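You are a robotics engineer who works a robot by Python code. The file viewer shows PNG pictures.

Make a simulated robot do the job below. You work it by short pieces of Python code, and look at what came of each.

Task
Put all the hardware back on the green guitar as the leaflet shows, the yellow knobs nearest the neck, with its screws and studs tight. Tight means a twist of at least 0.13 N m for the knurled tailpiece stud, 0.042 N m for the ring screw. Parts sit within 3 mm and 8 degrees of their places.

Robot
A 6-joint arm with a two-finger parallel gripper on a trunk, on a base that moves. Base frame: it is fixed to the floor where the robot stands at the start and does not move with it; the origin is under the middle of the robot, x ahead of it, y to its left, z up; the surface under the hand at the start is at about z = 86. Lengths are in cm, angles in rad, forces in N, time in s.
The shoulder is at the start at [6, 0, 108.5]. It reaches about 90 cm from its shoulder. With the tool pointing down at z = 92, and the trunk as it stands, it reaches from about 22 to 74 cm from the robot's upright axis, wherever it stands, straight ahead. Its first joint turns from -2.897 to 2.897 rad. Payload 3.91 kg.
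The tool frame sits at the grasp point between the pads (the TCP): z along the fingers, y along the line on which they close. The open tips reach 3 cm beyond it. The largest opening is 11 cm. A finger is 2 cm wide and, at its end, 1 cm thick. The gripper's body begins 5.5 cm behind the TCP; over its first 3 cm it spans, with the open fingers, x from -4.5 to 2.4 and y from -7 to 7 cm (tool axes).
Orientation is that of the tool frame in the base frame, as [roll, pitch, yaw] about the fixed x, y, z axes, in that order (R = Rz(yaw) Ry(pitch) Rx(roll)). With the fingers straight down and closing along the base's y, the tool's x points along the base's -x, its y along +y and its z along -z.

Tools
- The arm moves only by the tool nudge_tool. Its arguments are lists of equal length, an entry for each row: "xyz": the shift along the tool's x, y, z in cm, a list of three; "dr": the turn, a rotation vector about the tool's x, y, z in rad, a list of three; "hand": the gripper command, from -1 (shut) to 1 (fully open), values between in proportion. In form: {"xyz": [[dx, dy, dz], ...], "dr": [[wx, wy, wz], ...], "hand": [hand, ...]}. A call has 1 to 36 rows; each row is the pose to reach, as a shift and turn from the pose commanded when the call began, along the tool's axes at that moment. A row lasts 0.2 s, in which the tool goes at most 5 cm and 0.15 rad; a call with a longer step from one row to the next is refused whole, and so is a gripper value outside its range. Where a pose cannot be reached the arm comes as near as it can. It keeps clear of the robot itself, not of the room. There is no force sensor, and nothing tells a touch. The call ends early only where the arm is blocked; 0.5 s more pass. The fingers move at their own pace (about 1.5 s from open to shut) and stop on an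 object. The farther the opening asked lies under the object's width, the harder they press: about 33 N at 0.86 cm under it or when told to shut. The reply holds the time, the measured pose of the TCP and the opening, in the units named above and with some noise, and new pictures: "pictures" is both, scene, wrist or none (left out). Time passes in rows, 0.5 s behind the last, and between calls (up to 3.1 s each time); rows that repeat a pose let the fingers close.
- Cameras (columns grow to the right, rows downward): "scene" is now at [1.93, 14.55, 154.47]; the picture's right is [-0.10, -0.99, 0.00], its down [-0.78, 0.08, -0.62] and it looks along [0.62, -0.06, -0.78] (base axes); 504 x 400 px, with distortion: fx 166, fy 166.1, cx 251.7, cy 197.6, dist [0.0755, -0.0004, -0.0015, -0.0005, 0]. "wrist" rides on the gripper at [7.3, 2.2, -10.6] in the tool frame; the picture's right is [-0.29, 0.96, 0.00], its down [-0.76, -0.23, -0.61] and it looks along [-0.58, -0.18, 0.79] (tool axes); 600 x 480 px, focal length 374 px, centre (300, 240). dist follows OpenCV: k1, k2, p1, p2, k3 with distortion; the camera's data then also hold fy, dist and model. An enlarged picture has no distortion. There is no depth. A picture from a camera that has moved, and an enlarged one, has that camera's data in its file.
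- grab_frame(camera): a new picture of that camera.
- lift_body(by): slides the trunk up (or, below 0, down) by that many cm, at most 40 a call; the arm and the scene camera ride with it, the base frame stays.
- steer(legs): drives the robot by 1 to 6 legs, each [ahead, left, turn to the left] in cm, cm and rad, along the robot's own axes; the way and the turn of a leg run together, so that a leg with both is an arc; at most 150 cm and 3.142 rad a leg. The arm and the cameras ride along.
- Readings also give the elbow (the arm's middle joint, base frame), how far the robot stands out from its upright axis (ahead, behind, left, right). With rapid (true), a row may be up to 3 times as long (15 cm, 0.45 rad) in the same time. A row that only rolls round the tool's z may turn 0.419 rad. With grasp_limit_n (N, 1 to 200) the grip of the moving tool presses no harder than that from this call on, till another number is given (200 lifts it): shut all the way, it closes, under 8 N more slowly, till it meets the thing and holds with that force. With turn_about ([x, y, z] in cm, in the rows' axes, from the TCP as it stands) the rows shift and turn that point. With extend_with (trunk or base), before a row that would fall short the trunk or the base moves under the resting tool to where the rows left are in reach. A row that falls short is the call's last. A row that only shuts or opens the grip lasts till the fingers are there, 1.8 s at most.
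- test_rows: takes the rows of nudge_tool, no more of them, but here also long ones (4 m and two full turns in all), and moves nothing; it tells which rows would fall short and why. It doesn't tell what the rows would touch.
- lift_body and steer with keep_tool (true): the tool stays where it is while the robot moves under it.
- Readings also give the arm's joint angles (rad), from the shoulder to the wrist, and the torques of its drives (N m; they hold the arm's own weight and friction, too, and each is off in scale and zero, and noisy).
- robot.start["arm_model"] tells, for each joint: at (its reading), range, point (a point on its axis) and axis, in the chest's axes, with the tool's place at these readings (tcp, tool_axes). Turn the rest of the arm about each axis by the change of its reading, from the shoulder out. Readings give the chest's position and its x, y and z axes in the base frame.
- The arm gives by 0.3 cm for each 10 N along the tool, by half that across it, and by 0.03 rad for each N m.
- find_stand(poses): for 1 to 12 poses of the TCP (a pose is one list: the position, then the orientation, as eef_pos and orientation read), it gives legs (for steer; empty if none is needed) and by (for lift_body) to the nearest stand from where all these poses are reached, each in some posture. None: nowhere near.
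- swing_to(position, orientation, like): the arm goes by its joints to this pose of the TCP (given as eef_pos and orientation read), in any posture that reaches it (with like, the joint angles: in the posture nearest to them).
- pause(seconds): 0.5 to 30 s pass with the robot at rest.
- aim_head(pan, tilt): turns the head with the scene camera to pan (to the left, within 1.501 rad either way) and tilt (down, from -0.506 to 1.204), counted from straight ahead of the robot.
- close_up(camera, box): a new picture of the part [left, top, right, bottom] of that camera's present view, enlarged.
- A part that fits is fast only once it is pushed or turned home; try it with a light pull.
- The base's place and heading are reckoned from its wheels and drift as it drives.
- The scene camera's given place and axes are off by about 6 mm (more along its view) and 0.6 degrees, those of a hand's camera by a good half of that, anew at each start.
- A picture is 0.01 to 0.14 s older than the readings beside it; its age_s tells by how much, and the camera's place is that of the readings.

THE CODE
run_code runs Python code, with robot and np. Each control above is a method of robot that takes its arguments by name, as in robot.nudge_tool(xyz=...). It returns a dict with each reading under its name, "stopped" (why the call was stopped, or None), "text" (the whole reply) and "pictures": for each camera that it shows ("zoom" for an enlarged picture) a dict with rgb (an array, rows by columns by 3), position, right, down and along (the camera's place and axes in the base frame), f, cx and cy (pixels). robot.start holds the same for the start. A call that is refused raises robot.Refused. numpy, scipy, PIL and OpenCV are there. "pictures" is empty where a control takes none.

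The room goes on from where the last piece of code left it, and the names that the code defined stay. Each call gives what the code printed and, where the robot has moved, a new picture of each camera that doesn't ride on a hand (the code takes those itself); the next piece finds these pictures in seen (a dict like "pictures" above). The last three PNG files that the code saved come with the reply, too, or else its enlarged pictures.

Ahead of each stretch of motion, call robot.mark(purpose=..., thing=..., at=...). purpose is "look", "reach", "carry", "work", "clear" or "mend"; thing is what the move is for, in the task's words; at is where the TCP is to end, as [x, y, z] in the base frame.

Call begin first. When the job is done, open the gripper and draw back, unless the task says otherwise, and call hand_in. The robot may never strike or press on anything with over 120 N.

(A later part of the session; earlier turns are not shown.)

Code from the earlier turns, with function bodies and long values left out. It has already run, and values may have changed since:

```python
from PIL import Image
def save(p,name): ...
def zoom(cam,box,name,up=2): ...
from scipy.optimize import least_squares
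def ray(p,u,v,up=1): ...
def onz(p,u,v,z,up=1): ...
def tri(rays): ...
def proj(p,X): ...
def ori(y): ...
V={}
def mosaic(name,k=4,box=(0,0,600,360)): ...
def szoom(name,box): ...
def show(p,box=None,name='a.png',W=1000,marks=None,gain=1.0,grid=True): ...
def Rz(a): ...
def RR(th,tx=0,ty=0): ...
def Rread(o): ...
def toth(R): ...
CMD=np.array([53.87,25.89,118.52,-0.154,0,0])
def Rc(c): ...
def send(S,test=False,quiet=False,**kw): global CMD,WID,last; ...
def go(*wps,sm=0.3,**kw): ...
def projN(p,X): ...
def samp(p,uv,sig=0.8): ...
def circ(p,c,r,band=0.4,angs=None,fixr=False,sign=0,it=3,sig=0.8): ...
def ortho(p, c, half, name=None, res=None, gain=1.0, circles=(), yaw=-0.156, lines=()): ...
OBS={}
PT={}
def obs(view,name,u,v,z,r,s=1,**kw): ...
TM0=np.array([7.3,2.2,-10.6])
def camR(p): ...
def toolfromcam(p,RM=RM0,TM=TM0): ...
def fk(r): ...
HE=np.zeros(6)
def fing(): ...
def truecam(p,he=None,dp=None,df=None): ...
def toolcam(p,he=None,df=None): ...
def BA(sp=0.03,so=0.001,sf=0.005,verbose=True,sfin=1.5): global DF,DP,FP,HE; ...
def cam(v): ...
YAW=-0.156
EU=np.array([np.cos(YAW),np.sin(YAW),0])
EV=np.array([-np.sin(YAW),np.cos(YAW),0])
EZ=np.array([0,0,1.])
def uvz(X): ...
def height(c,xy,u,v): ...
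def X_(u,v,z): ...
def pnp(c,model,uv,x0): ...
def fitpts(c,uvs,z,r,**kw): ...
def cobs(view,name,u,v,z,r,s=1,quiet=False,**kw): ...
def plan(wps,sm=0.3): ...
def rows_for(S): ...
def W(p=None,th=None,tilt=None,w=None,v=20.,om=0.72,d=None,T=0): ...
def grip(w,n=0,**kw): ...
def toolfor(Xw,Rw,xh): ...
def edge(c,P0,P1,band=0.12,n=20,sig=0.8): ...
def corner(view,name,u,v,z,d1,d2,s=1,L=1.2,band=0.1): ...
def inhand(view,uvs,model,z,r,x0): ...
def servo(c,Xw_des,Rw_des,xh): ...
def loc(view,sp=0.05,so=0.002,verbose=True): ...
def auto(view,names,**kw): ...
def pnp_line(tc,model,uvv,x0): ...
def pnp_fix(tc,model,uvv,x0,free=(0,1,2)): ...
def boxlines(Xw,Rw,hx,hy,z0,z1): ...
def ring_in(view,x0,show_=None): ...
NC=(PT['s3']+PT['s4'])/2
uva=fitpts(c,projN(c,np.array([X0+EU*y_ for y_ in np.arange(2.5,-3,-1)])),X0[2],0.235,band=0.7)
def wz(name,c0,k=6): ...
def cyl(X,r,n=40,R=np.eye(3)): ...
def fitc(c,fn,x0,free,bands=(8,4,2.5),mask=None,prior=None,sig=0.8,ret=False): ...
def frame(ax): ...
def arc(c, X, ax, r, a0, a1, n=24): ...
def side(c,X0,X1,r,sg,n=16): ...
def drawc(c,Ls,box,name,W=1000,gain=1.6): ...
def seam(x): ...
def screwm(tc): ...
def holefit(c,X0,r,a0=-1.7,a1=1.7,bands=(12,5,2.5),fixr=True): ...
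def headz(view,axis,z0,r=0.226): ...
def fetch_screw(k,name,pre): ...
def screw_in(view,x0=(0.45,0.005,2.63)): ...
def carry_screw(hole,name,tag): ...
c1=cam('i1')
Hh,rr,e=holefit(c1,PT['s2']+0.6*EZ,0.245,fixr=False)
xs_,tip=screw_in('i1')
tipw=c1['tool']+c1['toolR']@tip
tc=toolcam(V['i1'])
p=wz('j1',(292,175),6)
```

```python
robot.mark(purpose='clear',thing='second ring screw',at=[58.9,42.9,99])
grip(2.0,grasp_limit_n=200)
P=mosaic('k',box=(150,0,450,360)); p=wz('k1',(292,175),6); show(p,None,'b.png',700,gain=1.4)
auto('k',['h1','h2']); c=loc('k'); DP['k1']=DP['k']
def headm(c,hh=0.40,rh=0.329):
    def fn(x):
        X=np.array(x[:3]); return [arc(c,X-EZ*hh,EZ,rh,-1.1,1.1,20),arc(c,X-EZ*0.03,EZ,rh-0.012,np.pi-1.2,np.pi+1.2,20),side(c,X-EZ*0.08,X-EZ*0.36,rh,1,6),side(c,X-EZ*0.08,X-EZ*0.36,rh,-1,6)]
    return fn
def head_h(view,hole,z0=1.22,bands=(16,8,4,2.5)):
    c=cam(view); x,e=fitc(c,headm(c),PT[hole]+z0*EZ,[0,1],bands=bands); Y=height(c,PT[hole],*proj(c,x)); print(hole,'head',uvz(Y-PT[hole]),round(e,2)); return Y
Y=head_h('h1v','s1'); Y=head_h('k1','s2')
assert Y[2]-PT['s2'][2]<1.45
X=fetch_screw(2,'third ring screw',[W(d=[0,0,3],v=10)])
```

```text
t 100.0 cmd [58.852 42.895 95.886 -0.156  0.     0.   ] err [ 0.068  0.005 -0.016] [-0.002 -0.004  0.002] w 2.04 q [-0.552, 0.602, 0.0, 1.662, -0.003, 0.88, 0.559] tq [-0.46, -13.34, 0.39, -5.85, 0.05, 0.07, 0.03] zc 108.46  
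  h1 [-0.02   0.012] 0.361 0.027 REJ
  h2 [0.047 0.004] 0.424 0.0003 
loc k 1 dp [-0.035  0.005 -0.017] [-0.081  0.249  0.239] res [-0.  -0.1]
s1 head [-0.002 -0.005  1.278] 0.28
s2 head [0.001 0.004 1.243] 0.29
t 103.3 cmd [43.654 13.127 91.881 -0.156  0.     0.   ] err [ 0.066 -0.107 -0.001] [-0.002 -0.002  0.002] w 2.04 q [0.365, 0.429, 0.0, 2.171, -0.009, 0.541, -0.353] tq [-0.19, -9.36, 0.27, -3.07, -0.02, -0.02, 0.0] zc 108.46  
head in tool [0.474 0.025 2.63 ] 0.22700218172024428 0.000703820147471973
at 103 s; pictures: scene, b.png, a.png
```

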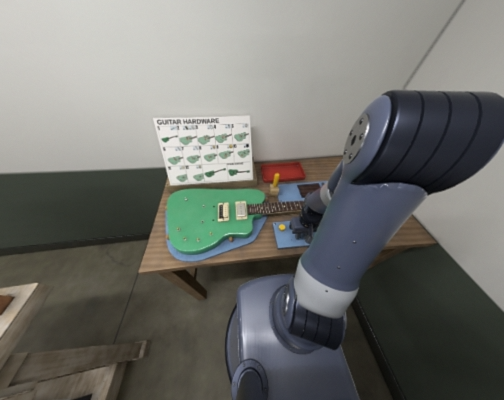

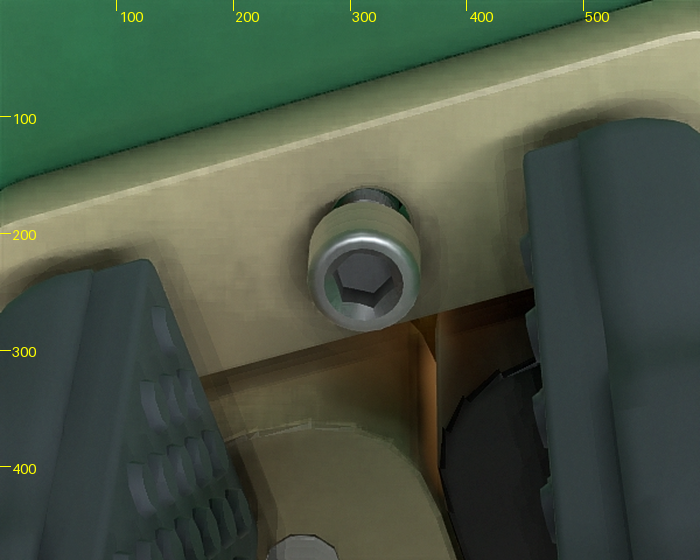

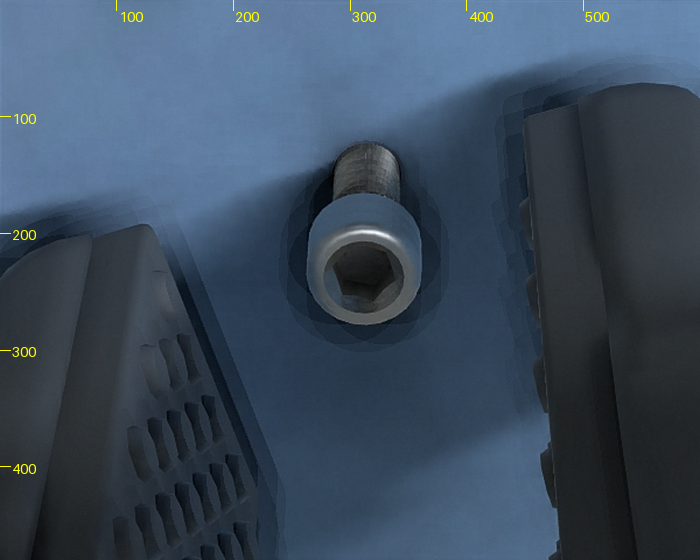

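```python
carry_screw('s3','third ring screw','l')
xs_,tip=screw_in('l1'); print(tip)
```

```text
t 105.0 cmd [43.654 13.127 91.881 -0.156  0.     0.   ] err [ 0.086 -0.087  0.029] [-0.002 -0.004  0.003] w 0.57 q [0.363, 0.429, 0.0, 2.171, -0.01, 0.543, -0.349] tq [-0.6, -8.76, 0.38, -2.85, 0.01, 0.14, 0.0] zc 108.46  
t 109.1 cmd [66.015 33.66  97.305 -0.156  0.     0.   ] err [ 0.115 -0.04   0.025] [-0.002  0.002  0.002] w 0.57 q [-0.305, 0.665, 0.0, 1.494, 0.003, 0.983, 0.309] tq [-0.84, -15.24, 0.38, -5.93, -0.07, -0.07, 0.03] zc 108.46  
screw [ 0.507  0.005  2.702 -0.013 -0.006  0.329  0.197  2.134] 0.22
[ 0.479 -0.009  4.836]
at 109 s; pictures: scene, a.png, b.png
```

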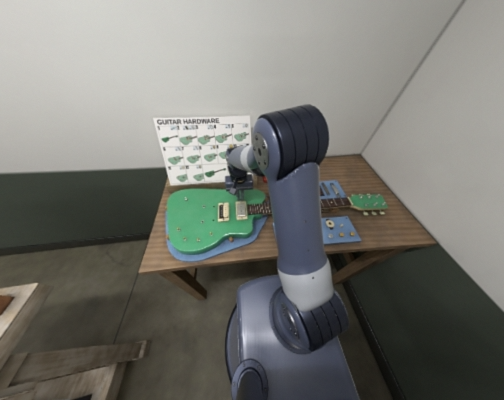

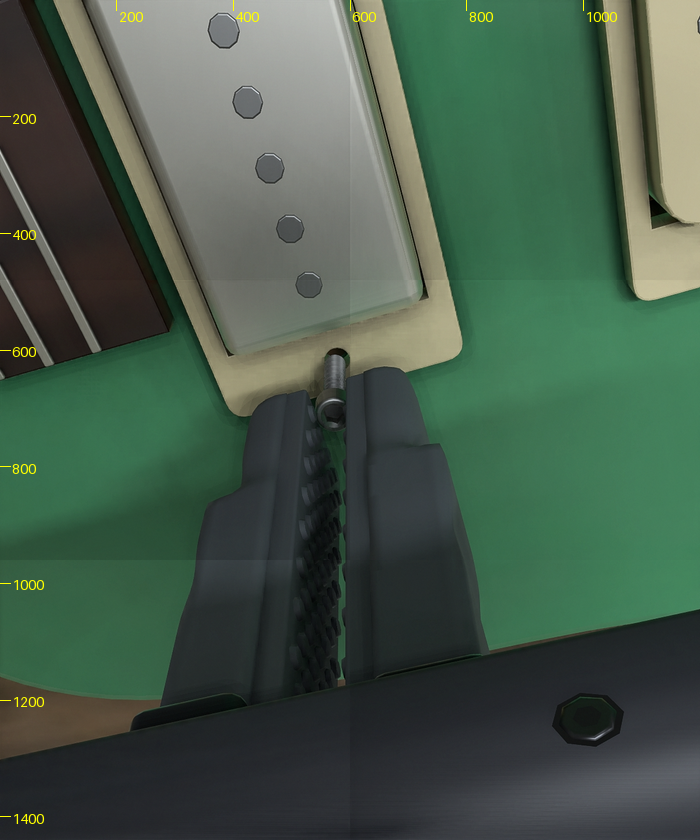

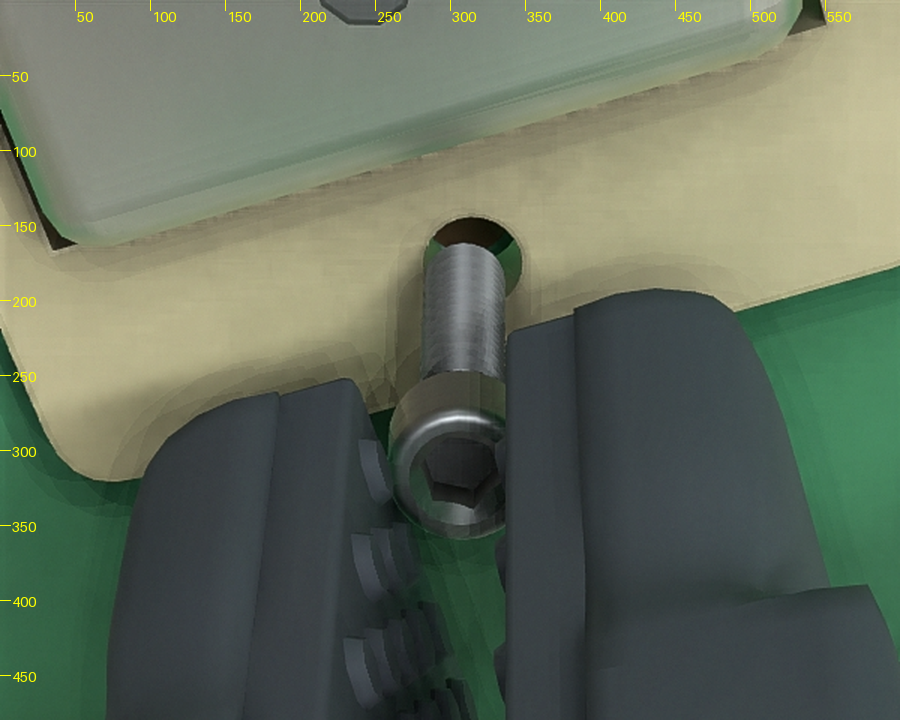

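```python
c=cam('l'); uvl=fitpts(c,np.array([(309,284),(290,228),(270,168),(247,102),(223,30)])*1200/700,92.68,0.235)
for i in range(5): OBS[('l','cp%d'%i)]=uvl[i]
for i in range(6): OBS[('a','cp%d'%i)]=uva[i]
for i in range(6): PT['cp%d'%i]=NC+X_(0.055,0.06,1.22)+EU*(2.5-i)*1.002
c=loc('l',sp=0.08); DP['l1']=DP['l']; c1=cam('l1')
Hh,rr,e=holefit(c1,PT['s3']+0.6*EZ,0.245,a0=-1.3,a1=1.3,fixr=False); print('hole',uvz(Hh-PT['s3']),rr,e)
tipw=c1['tool']+c1['toolR']@tip; print('tip rel body hole',uvz(tipw-PT['s3']),c1['tool']-CMD[:3])
corner('l','fb2',169,331,92.19,-EU,-EV,1200/700,band=0.08)
```

```text
loc l 5 dp [-0.007  0.125 -0.107] [ 0.254 -0.137 -0.338] res [-0.1  0.1 -0.  -0.3  0.1  0.   0.1 -0.1 -0.   0.2]
hole [0.051 0.028 0.6  ] 0.24276214223980125 0.18516362983767826
tip rel body hole [-0.024  0.012  0.927] [-0.024 -0.073 -0.089]
l fb2 [58.05 40.62 92.19] [-0.764  1.992]
at 109 s; pictures: none, as the robot has not moved
```

```python
go(W(d=-0.15*EZ+0.05*EU+0.01*EV,v=1.0),W(d=-1.35*EZ,v=1.5),sm=0.2)
p=wz('m1',(292,175),6); show(p,None,'a.png',700,gain=1.4)
tc=toolcam(p); 
```

```text
t 110.8 cmd [66.066 33.662 95.805 -0.156  0.     0.   ] err [-0.106 -0.042  0.035] [-0.002  0.002  0.002] w 0.57 q [-0.304, 0.691, 0.0, 1.503, 0.003, 0.948, 0.307] tq [-0.99, -15.04, 0.33, -5.91, -0.02, -0.03, 0.04] zc 108.46
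at 111 s; pictures: scene, a.png
```

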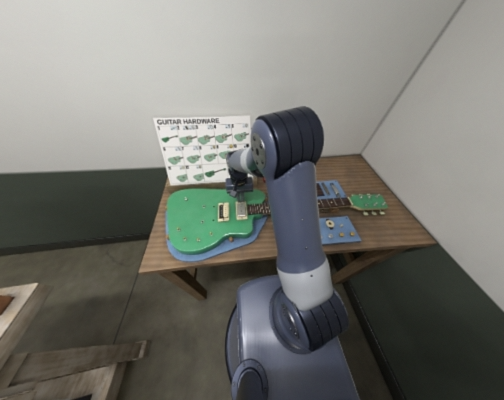

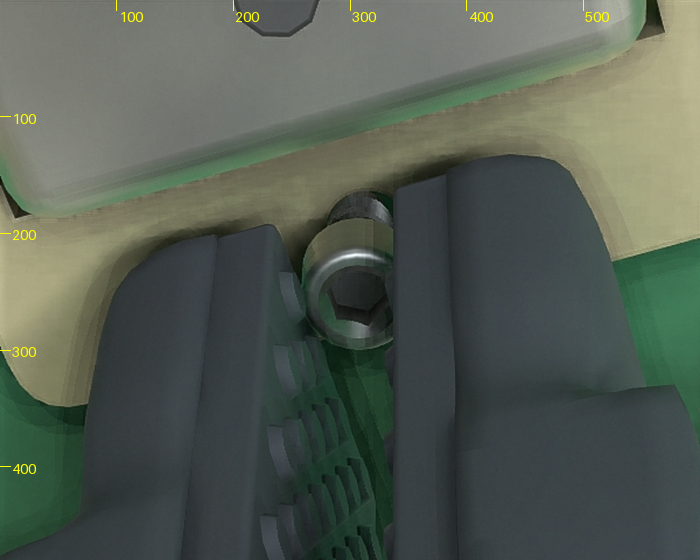

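```python
robot.mark(purpose='clear',thing='third ring screw',at=[66.1,33.7,99])
grip(2.0,grasp_limit_n=200)
P=mosaic('n',box=(150,0,450,240)); p=wz('n1',(292,175),6); show(p,None,'b.png',700,gain=1.4)
auto('n',['cp%d'%i for i in range(4)]); c=loc('n',sp=0.08); DP['n1']=DP['n']
Y=head_h('n1','s3')
assert Y[2]-PT['s3'][2]<1.45
X=fetch_screw(3,'fourth ring screw',[W(d=[0,0,3],v=10)])
```

```text
t 111.4 cmd [66.066 33.662 95.805 -0.156  0.     0.   ] err [-0.146 -0.052  0.065] [-0.002  0.001  0.002] w 2.08 q [-0.304, 0.691, 0.0, 1.503, 0.002, 0.949, 0.307] tq [-0.64, -15.2, 0.34, -6.07, 0.02, 0.03, 0.02] zc 108.46  
  cp0 [-0.001 -0.124] 0.233 0.0037 
  cp1 [-0.004 -0.126] 0.233 0.0038 
  cp2 [-0.004 -0.127] 0.232 0.0039 
  cp3 [-0.004 -0.129] 0.23 0.004 
loc n 4 dp [ 0.024  0.119 -0.011] [ 0.174 -0.116 -0.686] res [-0.2 -0.1 -0.   0.2  0.1  0.1  0.1 -0.1]
s3 head [0.002 0.006 1.32 ] 0.35
t 115.4 cmd [43.111  9.67  91.881 -0.156  0.     0.   ] err [-0.001  0.01  -0.051] [-0.002  0.002  0.002] w 2.08 q [0.48, 0.457, 0.0, 2.126, 0.002, 0.56, -0.476] tq [-0.91, -9.46, 0.4, -3.65, 0.0, -0.03, 0.04] zc 108.5  
head in tool [ 0.465 -0.053  2.63 ] 0.22887353321290657 0.000682567251746577
at 115 s; pictures: scene, b.png, a.png
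```

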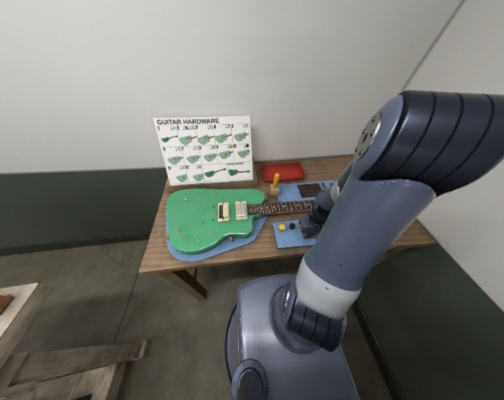

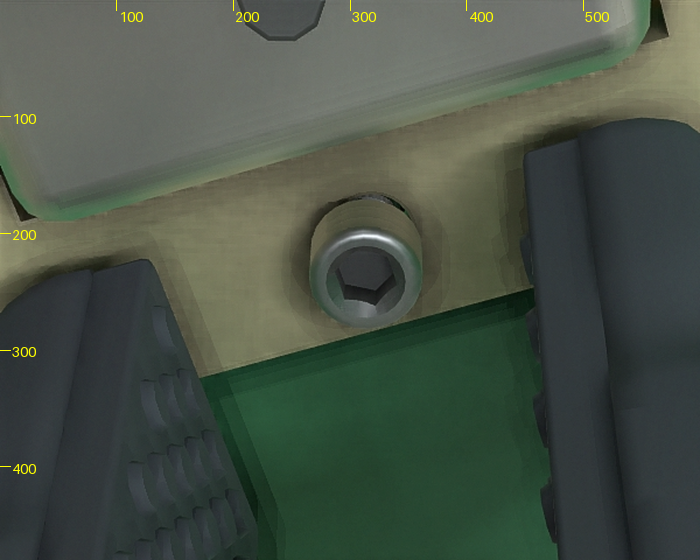

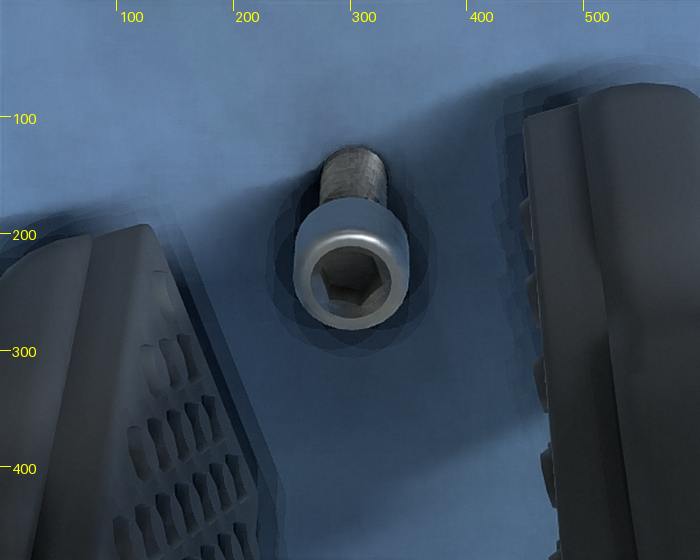

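```python
P=mosaic('o',box=(0,120,300,360)); show(P,None,'c.png',1000,gain=1.3)
carry_screw('s4','fourth ring screw','p')
xs_,tip=screw_in('p1'); print(tip)
```

```text
t 116.6 cmd [43.111  9.67  91.881 -0.156  0.     0.   ] err [ 0.019  0.05  -0.021] [-0.002  0.001  0.004] w 0.55 q [0.478, 0.457, 0.0, 2.126, 0.0, 0.562, -0.473] tq [-0.68, -9.3, 0.28, -3.53, 0.04, 0.03, 0.0] zc 108.5  
t 120.1 cmd [57.601 34.961 97.294 -0.156  0.     0.   ] err [-0.001  0.029  0.026] [-0.002  0.001  0.004] w 0.55 q [-0.372, 0.499, 0.0, 1.777, 0.002, 0.867, 0.375] tq [-0.59, -12.18, 0.34, -5.29, 0.01, 0.06, 0.02] zc 108.55  
screw [ 0.449  0.005  2.668 -0.014 -0.047  0.329  0.197  2.134] 0.39
[ 0.42  -0.096  4.799]
at 120 s; pictures: scene, c.png, a.png, b.png
```

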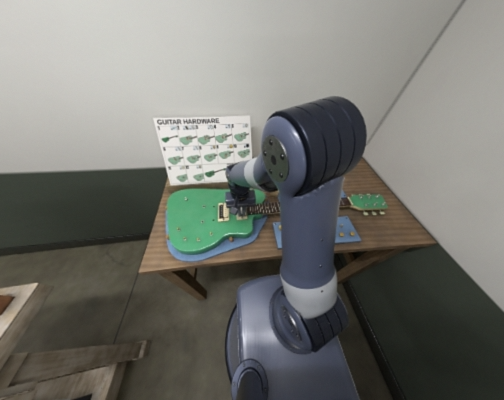

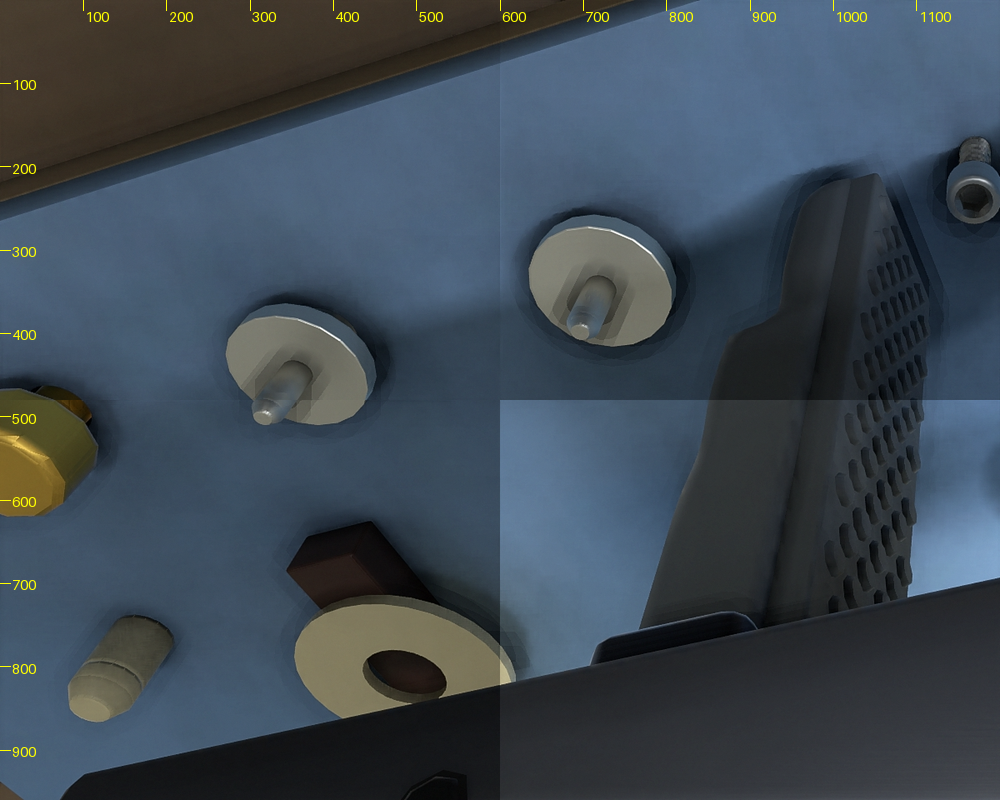

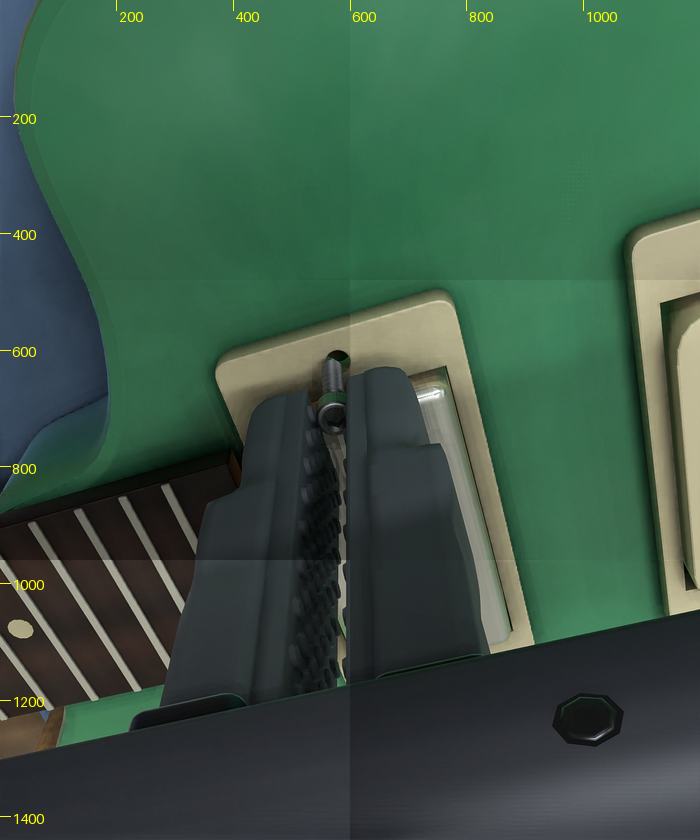

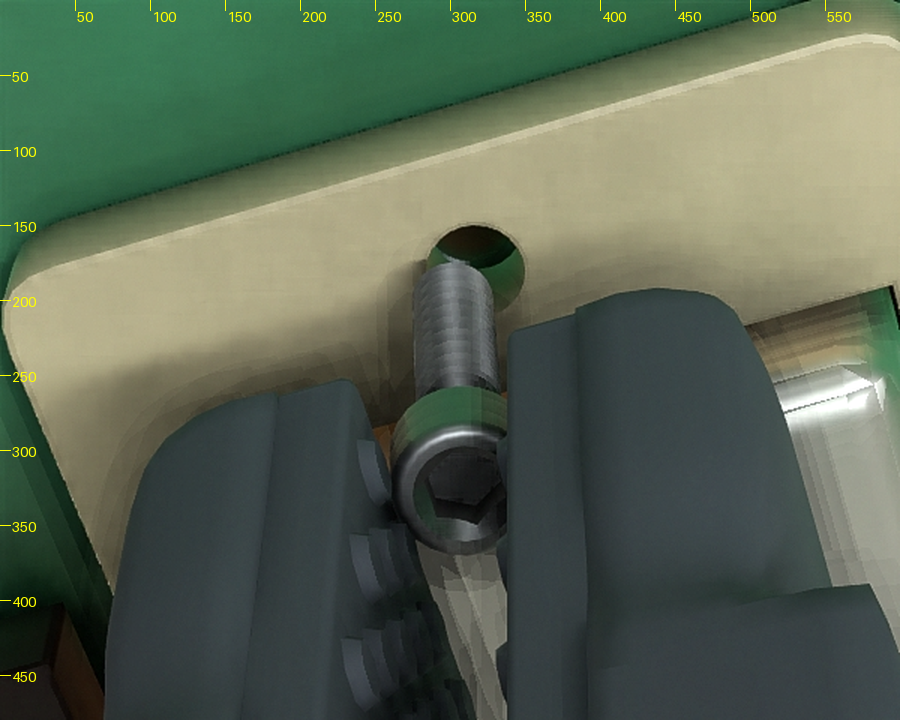

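```python
k=1200/700
def ringloc(view,hole,uvh,uv1,uv2):
    c=cam(view); z=PT[hole][2]+0.6
    corner(view,'t1',*uv1,z,EU,-EV,k,L=0.7,band=0.06); corner(view,'t2',*uv2,z,-EU,-EV,k,L=0.3,band=0.06)
    Hh,rr,e=holefit(c,onz(c,uvh[0]*k,uvh[1]*k,z),0.245,a0=-1.3,a1=1.3,bands=(6,3,2))
    a=onz(c,*OBS.pop((view,'t1')),z); b=onz(c,*OBS.pop((view,'t2')),z); print(uvz(a-Hh),uvz(b-Hh),uvz(b-a))
ringloc('i','s2',(337,354),(446,358),(512,625))
ringloc('p','s4',(338,362),(447,366),(511,631))
c=cam('p'); print(c['tool']-CMD[:3]); auto('p',['d19'])
c1=cam('p1'); Hh,rr,e=holefit(c1,PT['s4']+0.6*EZ,0.245,a0=-1.3,a1=1.5,fixr=False,bands=(16,8,4,2.5)); print('hole',uvz(Hh-PT['s4']),rr,e,'in tool',c1['toolR'].T@(Hh-c1['tool']))
```

```text
i t1 [51.616 53.419 92.066] [-0.309  0.169]
i t2 [58.742 53.42  92.066] [ 0.79  -1.459]
[0.671 1.98  0.   ] [7.797 1.98  0.   ] [7.126 0.001 0.   ]
p t1 [51.822 45.355 92.044] [-1.21  -1.042]
p t2 [59.031 45.358 92.044] [4.607 1.082]
[0.667 1.987 0.   ] [7.876 1.99  0.   ] [7.209 0.003 0.   ]
[ 0.021 -0.135 -0.098]
  d19 [ 0.099 -0.009] 0.296 0.0025 
hole [ 0.154 -0.032  0.6  ] 0.2419441066236723 0.19603575791460476 in tool [0.362 0.008 5.152]
at 120 s; pictures: none, as the robot has not moved
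```

```python
def rw(view,hole,uvh):
    c=cam(view); z=PT[hole][2]+0.6; Hh=onz(c,uvh[0]*k,uvh[1]*k,z)
    a=edge(c,Hh-2.38*EV-0.2*EU,Hh-2.38*EV+1.2*EU,0.1); b=edge(c,Hh+2.38*EV-0.2*EU,Hh+2.38*EV+1.2*EU,0.1)
    return uvz(np.mean(b,0)-np.mean(a,0))[1]
w0,w1_=rw('i','s2',(337,354)),rw('p','s4',(338,362)); print(w0,w1_)
sc=w0/w1_; Ht=c1['toolR'].T@(Hh-c1['tool']); o=TM0+HE[:3]; Ht=o+(Ht-o)*sc; print('hole in tool',Ht,'tip',tip)
# tilt about the tip so that the screw stands upright
axw=c1['toolR']@np.array([0,xs_[4],1]); rot=np.cross(axw/np.linalg.norm(axw),-EZ); print(rot)
d=c1['toolR']@(Ht-tip); print('shift',uvz(d))
```

```text
4.78759779990808 4.796950247717687
hole in tool [0.376 0.012 5.122] tip [ 0.42  -0.096  4.799]
[ 0.046 -0.008  0.   ]
shift [ 0.045  0.108 -0.323]
at 120 s; pictures: none, as the robot has not moved
```

```python
tl=np.array([0.04,-0.006]); R0=Rc(CMD); R1=RR(CMD[3],*tl)
tg=CMD[:3]+R0@tip-R1@tip+np.array([d[0],d[1],0])-0.015*EU-0.15*EZ
go(W(tg,tilt=tl,v=1,om=0.15),sm=0.2)
p=wz('q1',(292,165),6); show(p,None,'b.png',900,gain=1.4)
tc=toolcam(p); Ht2,rr,e=holefit(tc,np.array([tip[0],tip[1],tip[2]+0.17]),0.245,a0=-1.3,a1=1.3,bands=(10,5,2.5)); print(Ht2,tip,e)
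```

```text
t 121.3 cmd [57.618 34.871 97.144 -0.156  0.04  -0.006] err [ 0.102 -0.061  0.046] [-0.004  0.    -0.   ] w 0.55 q [-0.351, 0.496, 0.0, 1.791, 0.051, 0.841, 0.323] tq [-0.74, -11.8, 0.17, -5.57, 0.01, 0.1, 0.03] zc 108.55  
[ 0.394 -0.109  4.969] [ 0.42  -0.096  4.799] 0.1692297405536701
at 121 s; pictures: scene, b.png
```

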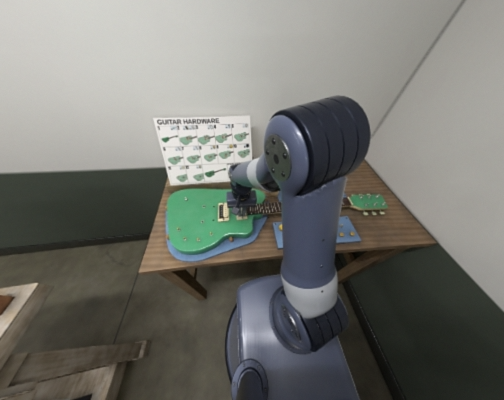

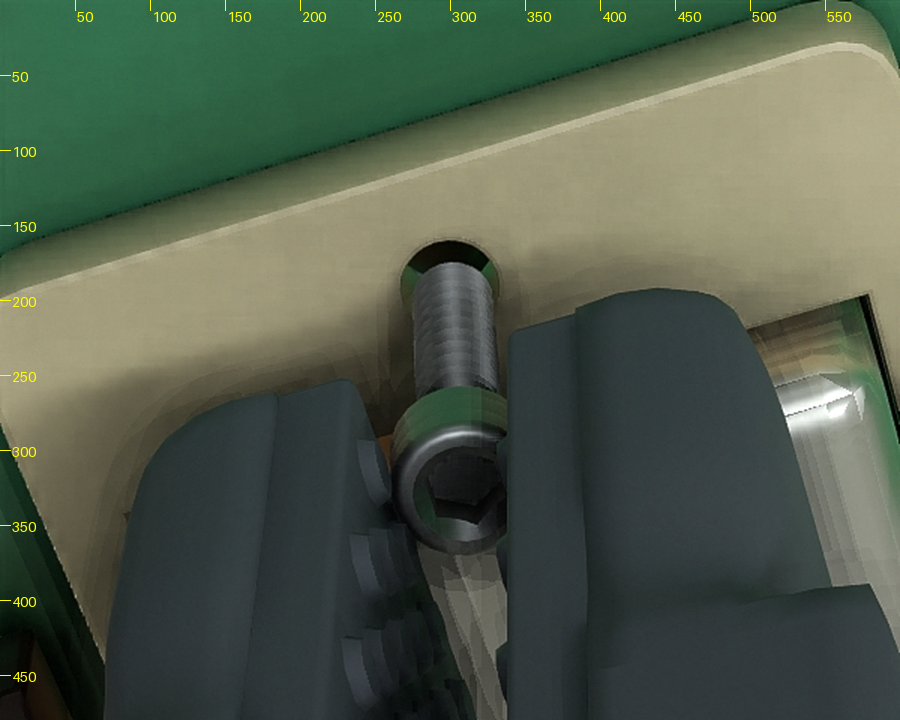

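```python
go(W(d=-1.17*EZ+0.005*EU,v=1.5),sm=0.2)
p=wz('r0',(292,175),6); show(p,None,'a.png',700,gain=1.4)
x_,t_=screw_in('r0') if False else (None,None)
robot.mark(purpose='clear',thing='fourth ring screw',at=[57.6,34.9,99])
grip(2.0,grasp_limit_n=200)
p=wz('r1',(292,175),6); show(p,None,'b.png',700,gain=1.4)
# the driver in earlier pictures
show(V['B'],(1050,550,1350,1100),'c.png',500,gain=1.2)
```

```text
t 122.7 cmd [57.623 34.871 95.974 -0.156  0.04  -0.006] err [ 0.017 -0.021 -0.074] [-0.002  0.    -0.   ] w 0.55 q [-0.351, 0.52, 0.0, 1.799, 0.052, 0.808, 0.319] tq [-0.35, -12.07, 0.36, -5.33, 0.08, 0.08, 0.01] zc 108.55  
t 124.0 cmd [57.623 34.871 95.974 -0.156  0.04  -0.006] err [-0.033 -0.161  0.076] [-0.004 -0.002  0.001] w 1.99 q [-0.349, 0.52, 0.0, 1.798, 0.052, 0.812, 0.318] tq [-0.32, -12.24, 0.4, -5.18, 0.13, 0.06, -0.03] zc 108.55
at 124 s; pictures: scene, a.png, b.png, c.png
```

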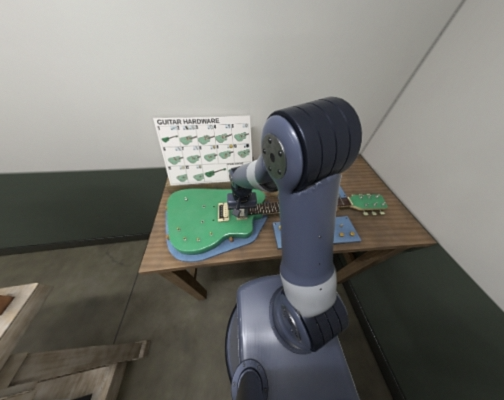

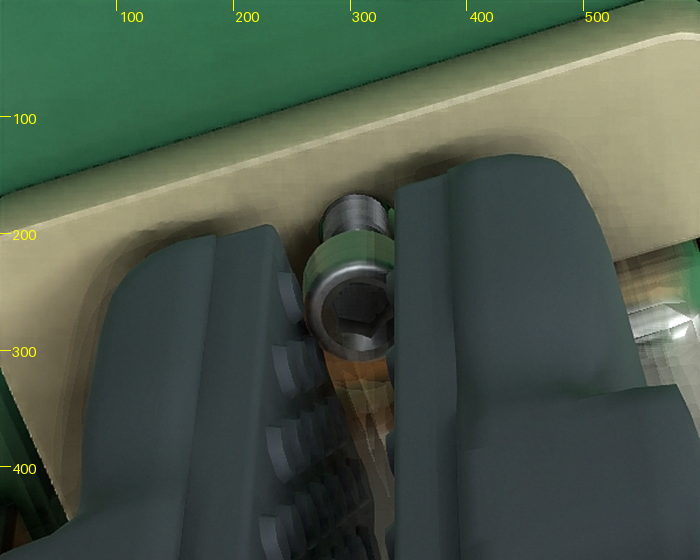

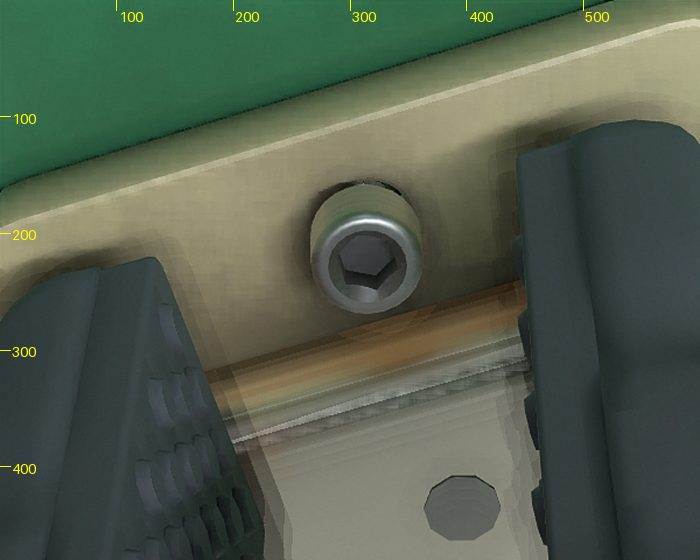

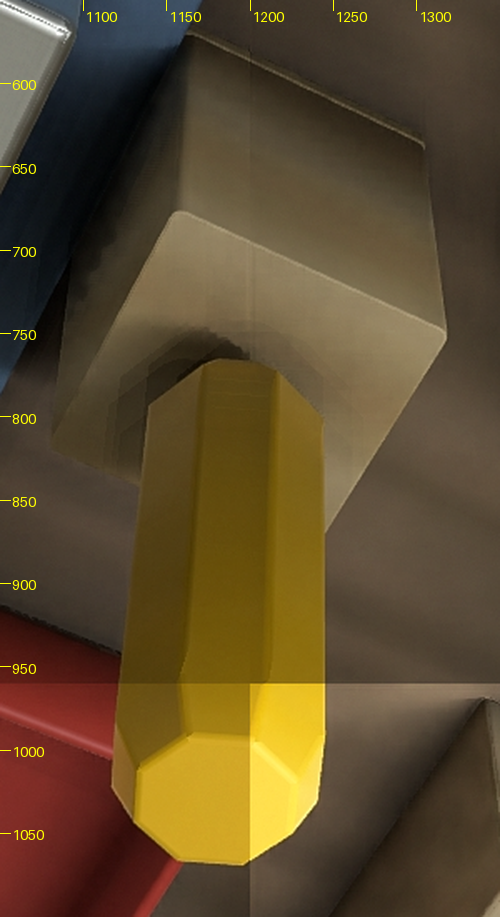

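```python
DT,e=tri([ray(cam('A'),1084,1143),ray(cam('B'),1181,1029)]); print(uvz(DT),e)
a=ortho(cam('B'),DT,2,res=0.008); b=ortho(cam('A'),DT,2,res=0.008)
im=Image.new('RGB',(1000,500)); im.paste(a,(0,0)); im.paste(b,(500,0)); im.save('a.png')
blk=[tri([ray(cam('A'),*a_),ray(cam('B'),*b_)]) for a_,b_ in [((1028,911),(1158,677)),((1151,882),(1317,750)),((1154,785),(1304,638))]]
print([(uvz(X),e) for X,e in blk])
q=szoom('sr',[255,160,315,208]); show(q,None,'b.png',800)
```

```text
[ 67.75   25.314 100.442] [0.015, 0.015]
[(array([65.755, 23.696, 91.941]), [0.013, 0.013]), (array([65.844, 27.562, 91.829]), [0.019, 0.019]), (array([65.784, 27.562, 86.276]), [0.004, 0.004])]
at 124 s; pictures: a.png, b.png
```

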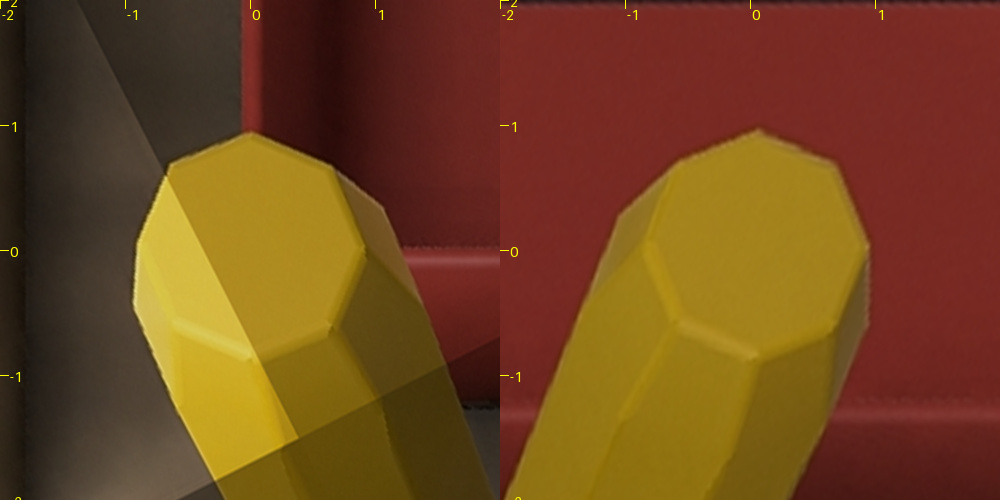

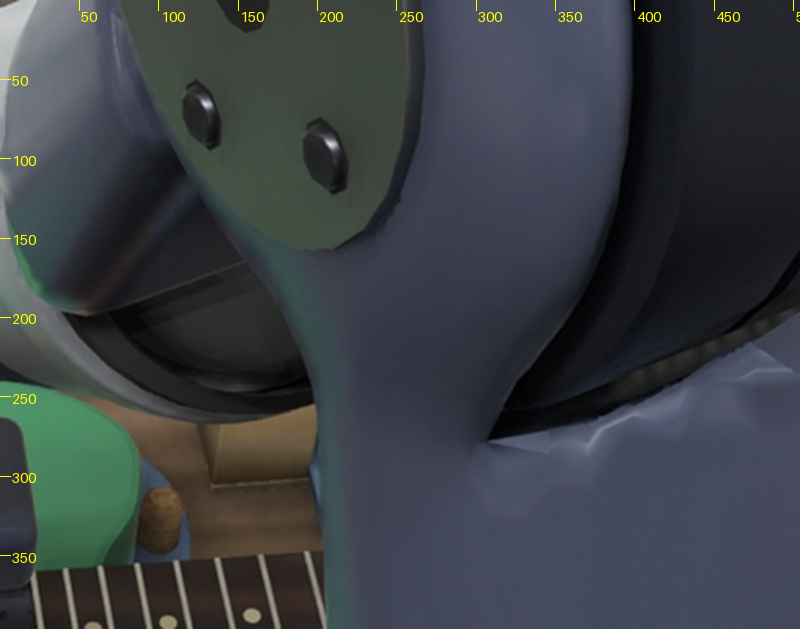

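```python
DB=X_(67.73,25.63,91.9); DT=X_(67.76,25.30,100.45)
ax=(DT-DB)/np.linalg.norm(DT-DB); tl=np.cross(EZ,ax)[:2]; thd=YAW+np.pi/8
robot.mark(purpose='reach',thing='hex screwdriver',at=[float(a) for a in DT-4.3*ax])
go(W(d=[0,0,4],v=12),W(DT+X_(-3,5,6),w=4.0,th=thd,tilt=tl,v=18),W(DT+4.3*ax+[0.05,0.07,0],v=10))
P=mosaic('s',box=(150,60,450,300)); show(P,None,'a.png',1000,gain=1.2)
```

```text
t 127.6 cmd [ 70.907  14.369 104.747   0.237   0.039  -0.003] err [ 0.083 -0.149 -0.047] [-0.001  0.001  0.002] w 3.94 q [0.099, 0.702, 0.0, 1.175, 0.042, 1.274, -0.501] tq [-1.01, -16.07, 0.22, -7.56, 0.08, 0.12, 0.05] zc 108.4
at 128 s; pictures: scene, a.png
```

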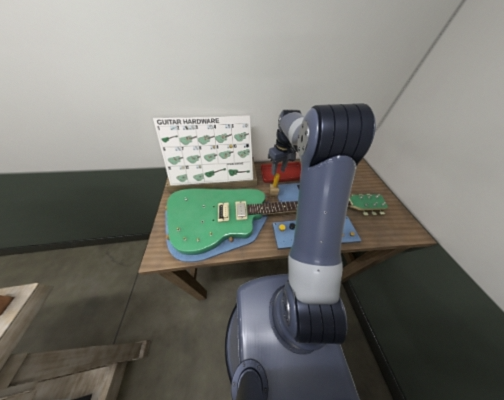

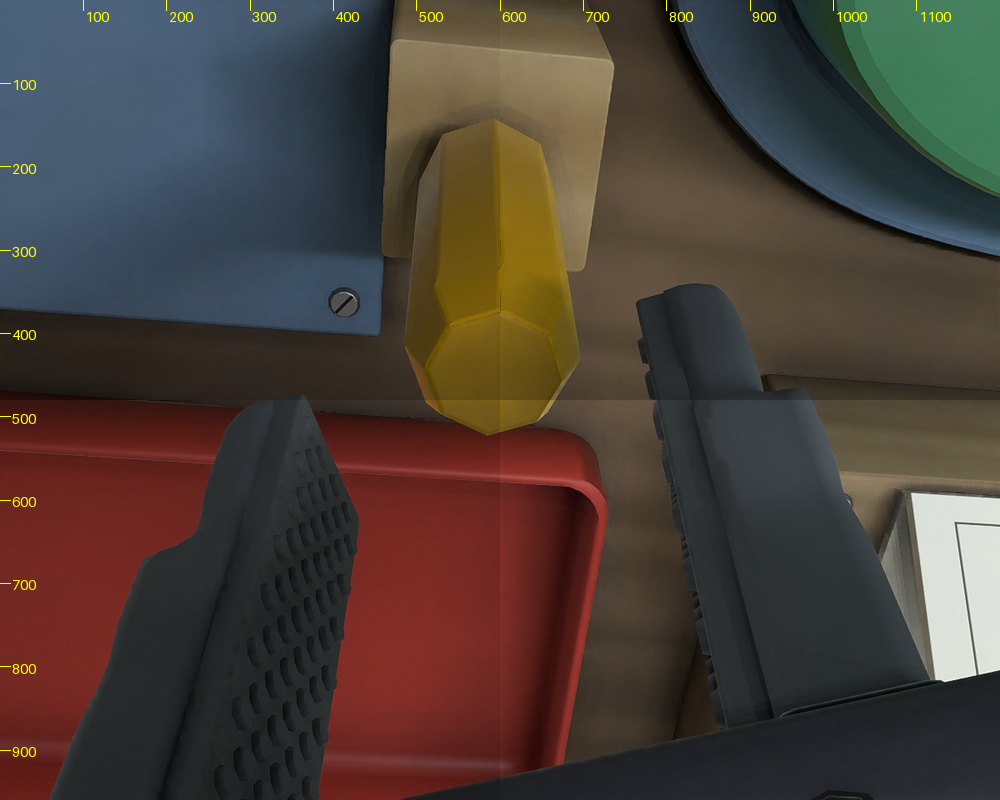

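```python
c=cam('s'); cobs('s','ms3',344,302,86.88,0.37,1.2); print(uvz(onz(cam('B'),*OBS[('B','ms3')],86.88)))
tc=toolcam(V['s'])
def octv(x,k_,r,z):
    a=x[5]+np.pi/8+k_*np.pi/4
    return np.array([x[0]+x[3]*z+r*np.cos(a),x[1]+x[4]*z+r*np.sin(a),x[2]+z])
top=dict(zip([0,1,2,3,4,5,6,7],[(500,310),(549,333),(563,374),(540,420),(488,435),(441,414),(426,367),(447,324)]))
sh={0:(499,268),1:(563,300),2:(580,358),6:(405,347),7:(435,283)}
bo={0:(495,118),1:(541,143),7:(442,134)}
def f(x):
    r=[proj(tc,octv(x,k_,x[6],0))-np.array(u)*1.2 for k_,u in top.items()]+[proj(tc,octv(x,k_,x[7],x[8]))-np.array(u)*1.2 for k_,u in sh.items()]+[proj(tc,octv(x,k_,x[7],x[9]))-np.array(u)*1.2 for k_,u in bo.items()]
    return np.r_[np.ravel(r),(x[2]-zt)/0.01]
zt=(c['toolR'].T@(DT-c['tool']))[2]
r=least_squares(f,[0,0,4.3,0,0,0,0.91,1.19,1,8]); print(zt,r.x,np.abs(r.fun).max(),np.sqrt(np.diag(np.linalg.inv(r.jac.T@r.jac)))); xd=r.x
print(uvz(c['tool']+c['toolR']@xd[:3]),c['tool']-CMD[:3])
```

```text
s ms3 [73.051 22.697 86.88 ] 0.317 0.0048
[72.991 22.698 86.88 ]
4.29259625841556 [-0.06   0.041  4.293  0.02  -0.009 -0.02   0.914  1.194  0.616  6.793] 5.659631368743646 [0.006 0.004 0.01  0.014 0.004 0.003 0.004 0.006 0.021 0.293]
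[ 67.798  25.259 100.448] [-0.065 -0.173 -0.011]
at 128 s; pictures: none, as the robot has not moved
```

```python
Rt=Rc(CMD)
go(W(d=Rt@[-0.03,0.01,8.55],th=CMD[3]+0.02,v=9))
r=grip(0,grasp_limit_n=25); DGRASP=CMD.copy()
P=mosaic('t',box=(150,60,450,300)); show(P,None,'b.png',800,gain=1.2)
assert r['grip_width']>2
robot.mark(purpose='carry',thing='hex screwdriver',at=[66,33.6,103])
go(W(d=-7.5*Rt[:,2],v=8))
P=mosaic('u',box=(150,0,450,240)); show(P,None,'a.png',1000,gain=1.2)
```

```text
t 129.4 cmd [70.956 14.716 96.204  0.257  0.039 -0.003] err [ 0.004 -0.086  0.076] [ 0.     0.    -0.001] w 3.94 q [0.091, 0.813, 0.0, 1.265, 0.044, 1.07, -0.52] tq [-1.03, -17.67, 0.36, -6.25, 0.09, -0.02, 0.07] zc 108.4  
t 130.5 cmd [70.956 14.716 96.204  0.257  0.039 -0.003] err [ 0.084 -0.016 -0.094] [-0.002 -0.007  0.002] w 2.31 q [0.087, 0.813, 0.0, 1.264, 0.037, 1.07, -0.513] tq [-1.41, -17.48, 0.22, -6.85, 0.16, 0.24, 0.04] zc 108.4  
t 132.2 cmd [ 70.937  14.426 103.698   0.257   0.039  -0.003] err [ 0.023 -0.006  0.032] [-0.002 -0.005  0.001] w 2.3 q [0.094, 0.712, 0.0, 1.189, 0.035, 1.25, -0.515] tq [-0.39, -16.48, 0.26, -7.49, 0.05, 0.11, -0.02] zc 108.4
at 132 s; pictures: scene, b.png, a.png
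```

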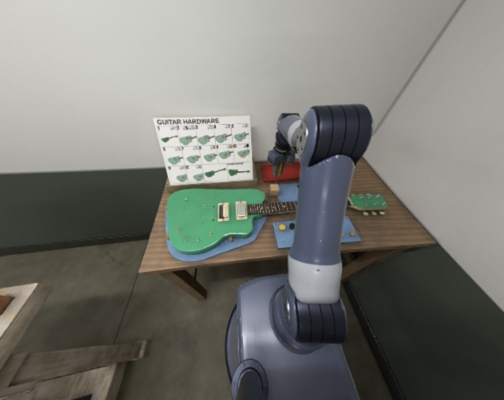

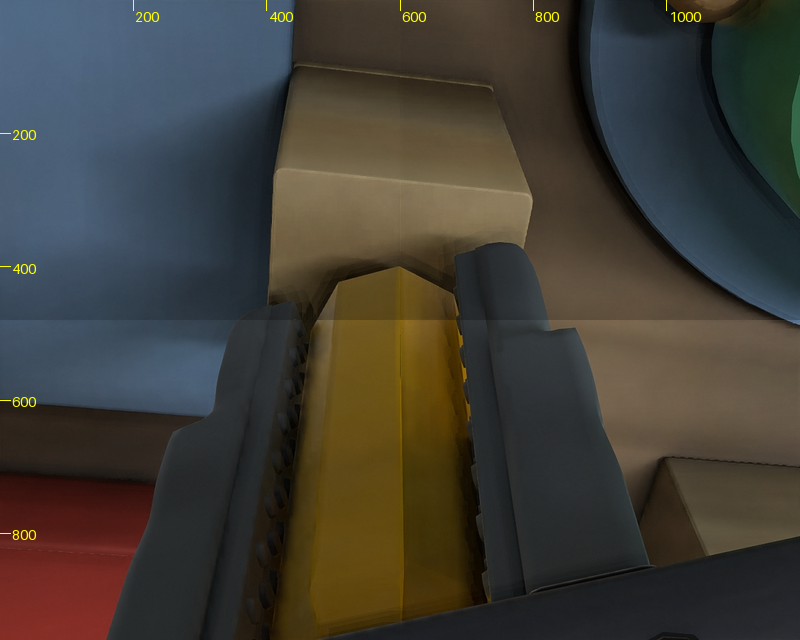

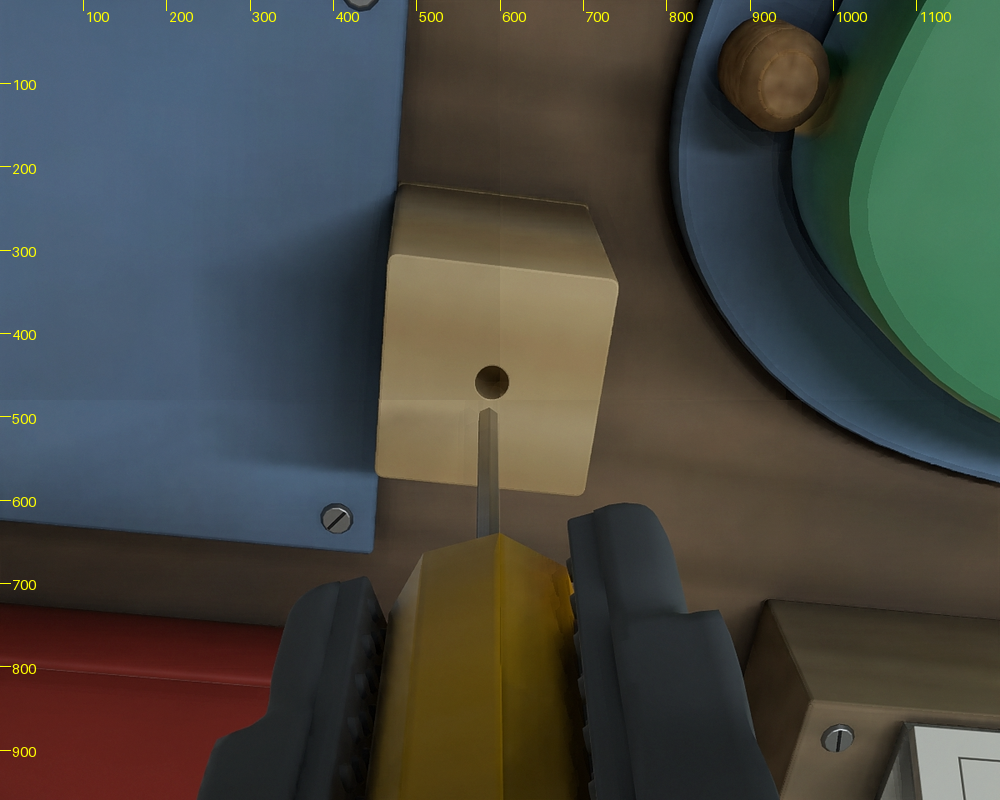

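```python
q=szoom('su',[264,172,286,196]); print(q['f'],q['rgb'].shape); show(q,None,'a.png',800,gain=1.3)
p=wz('u1',(296,125),6); show(p,(180,80,420,330),'b.png',900,gain=1.4)
```

```text
2744.0 (396, 504, 3)
at 132 s; pictures: a.png, b.png
```

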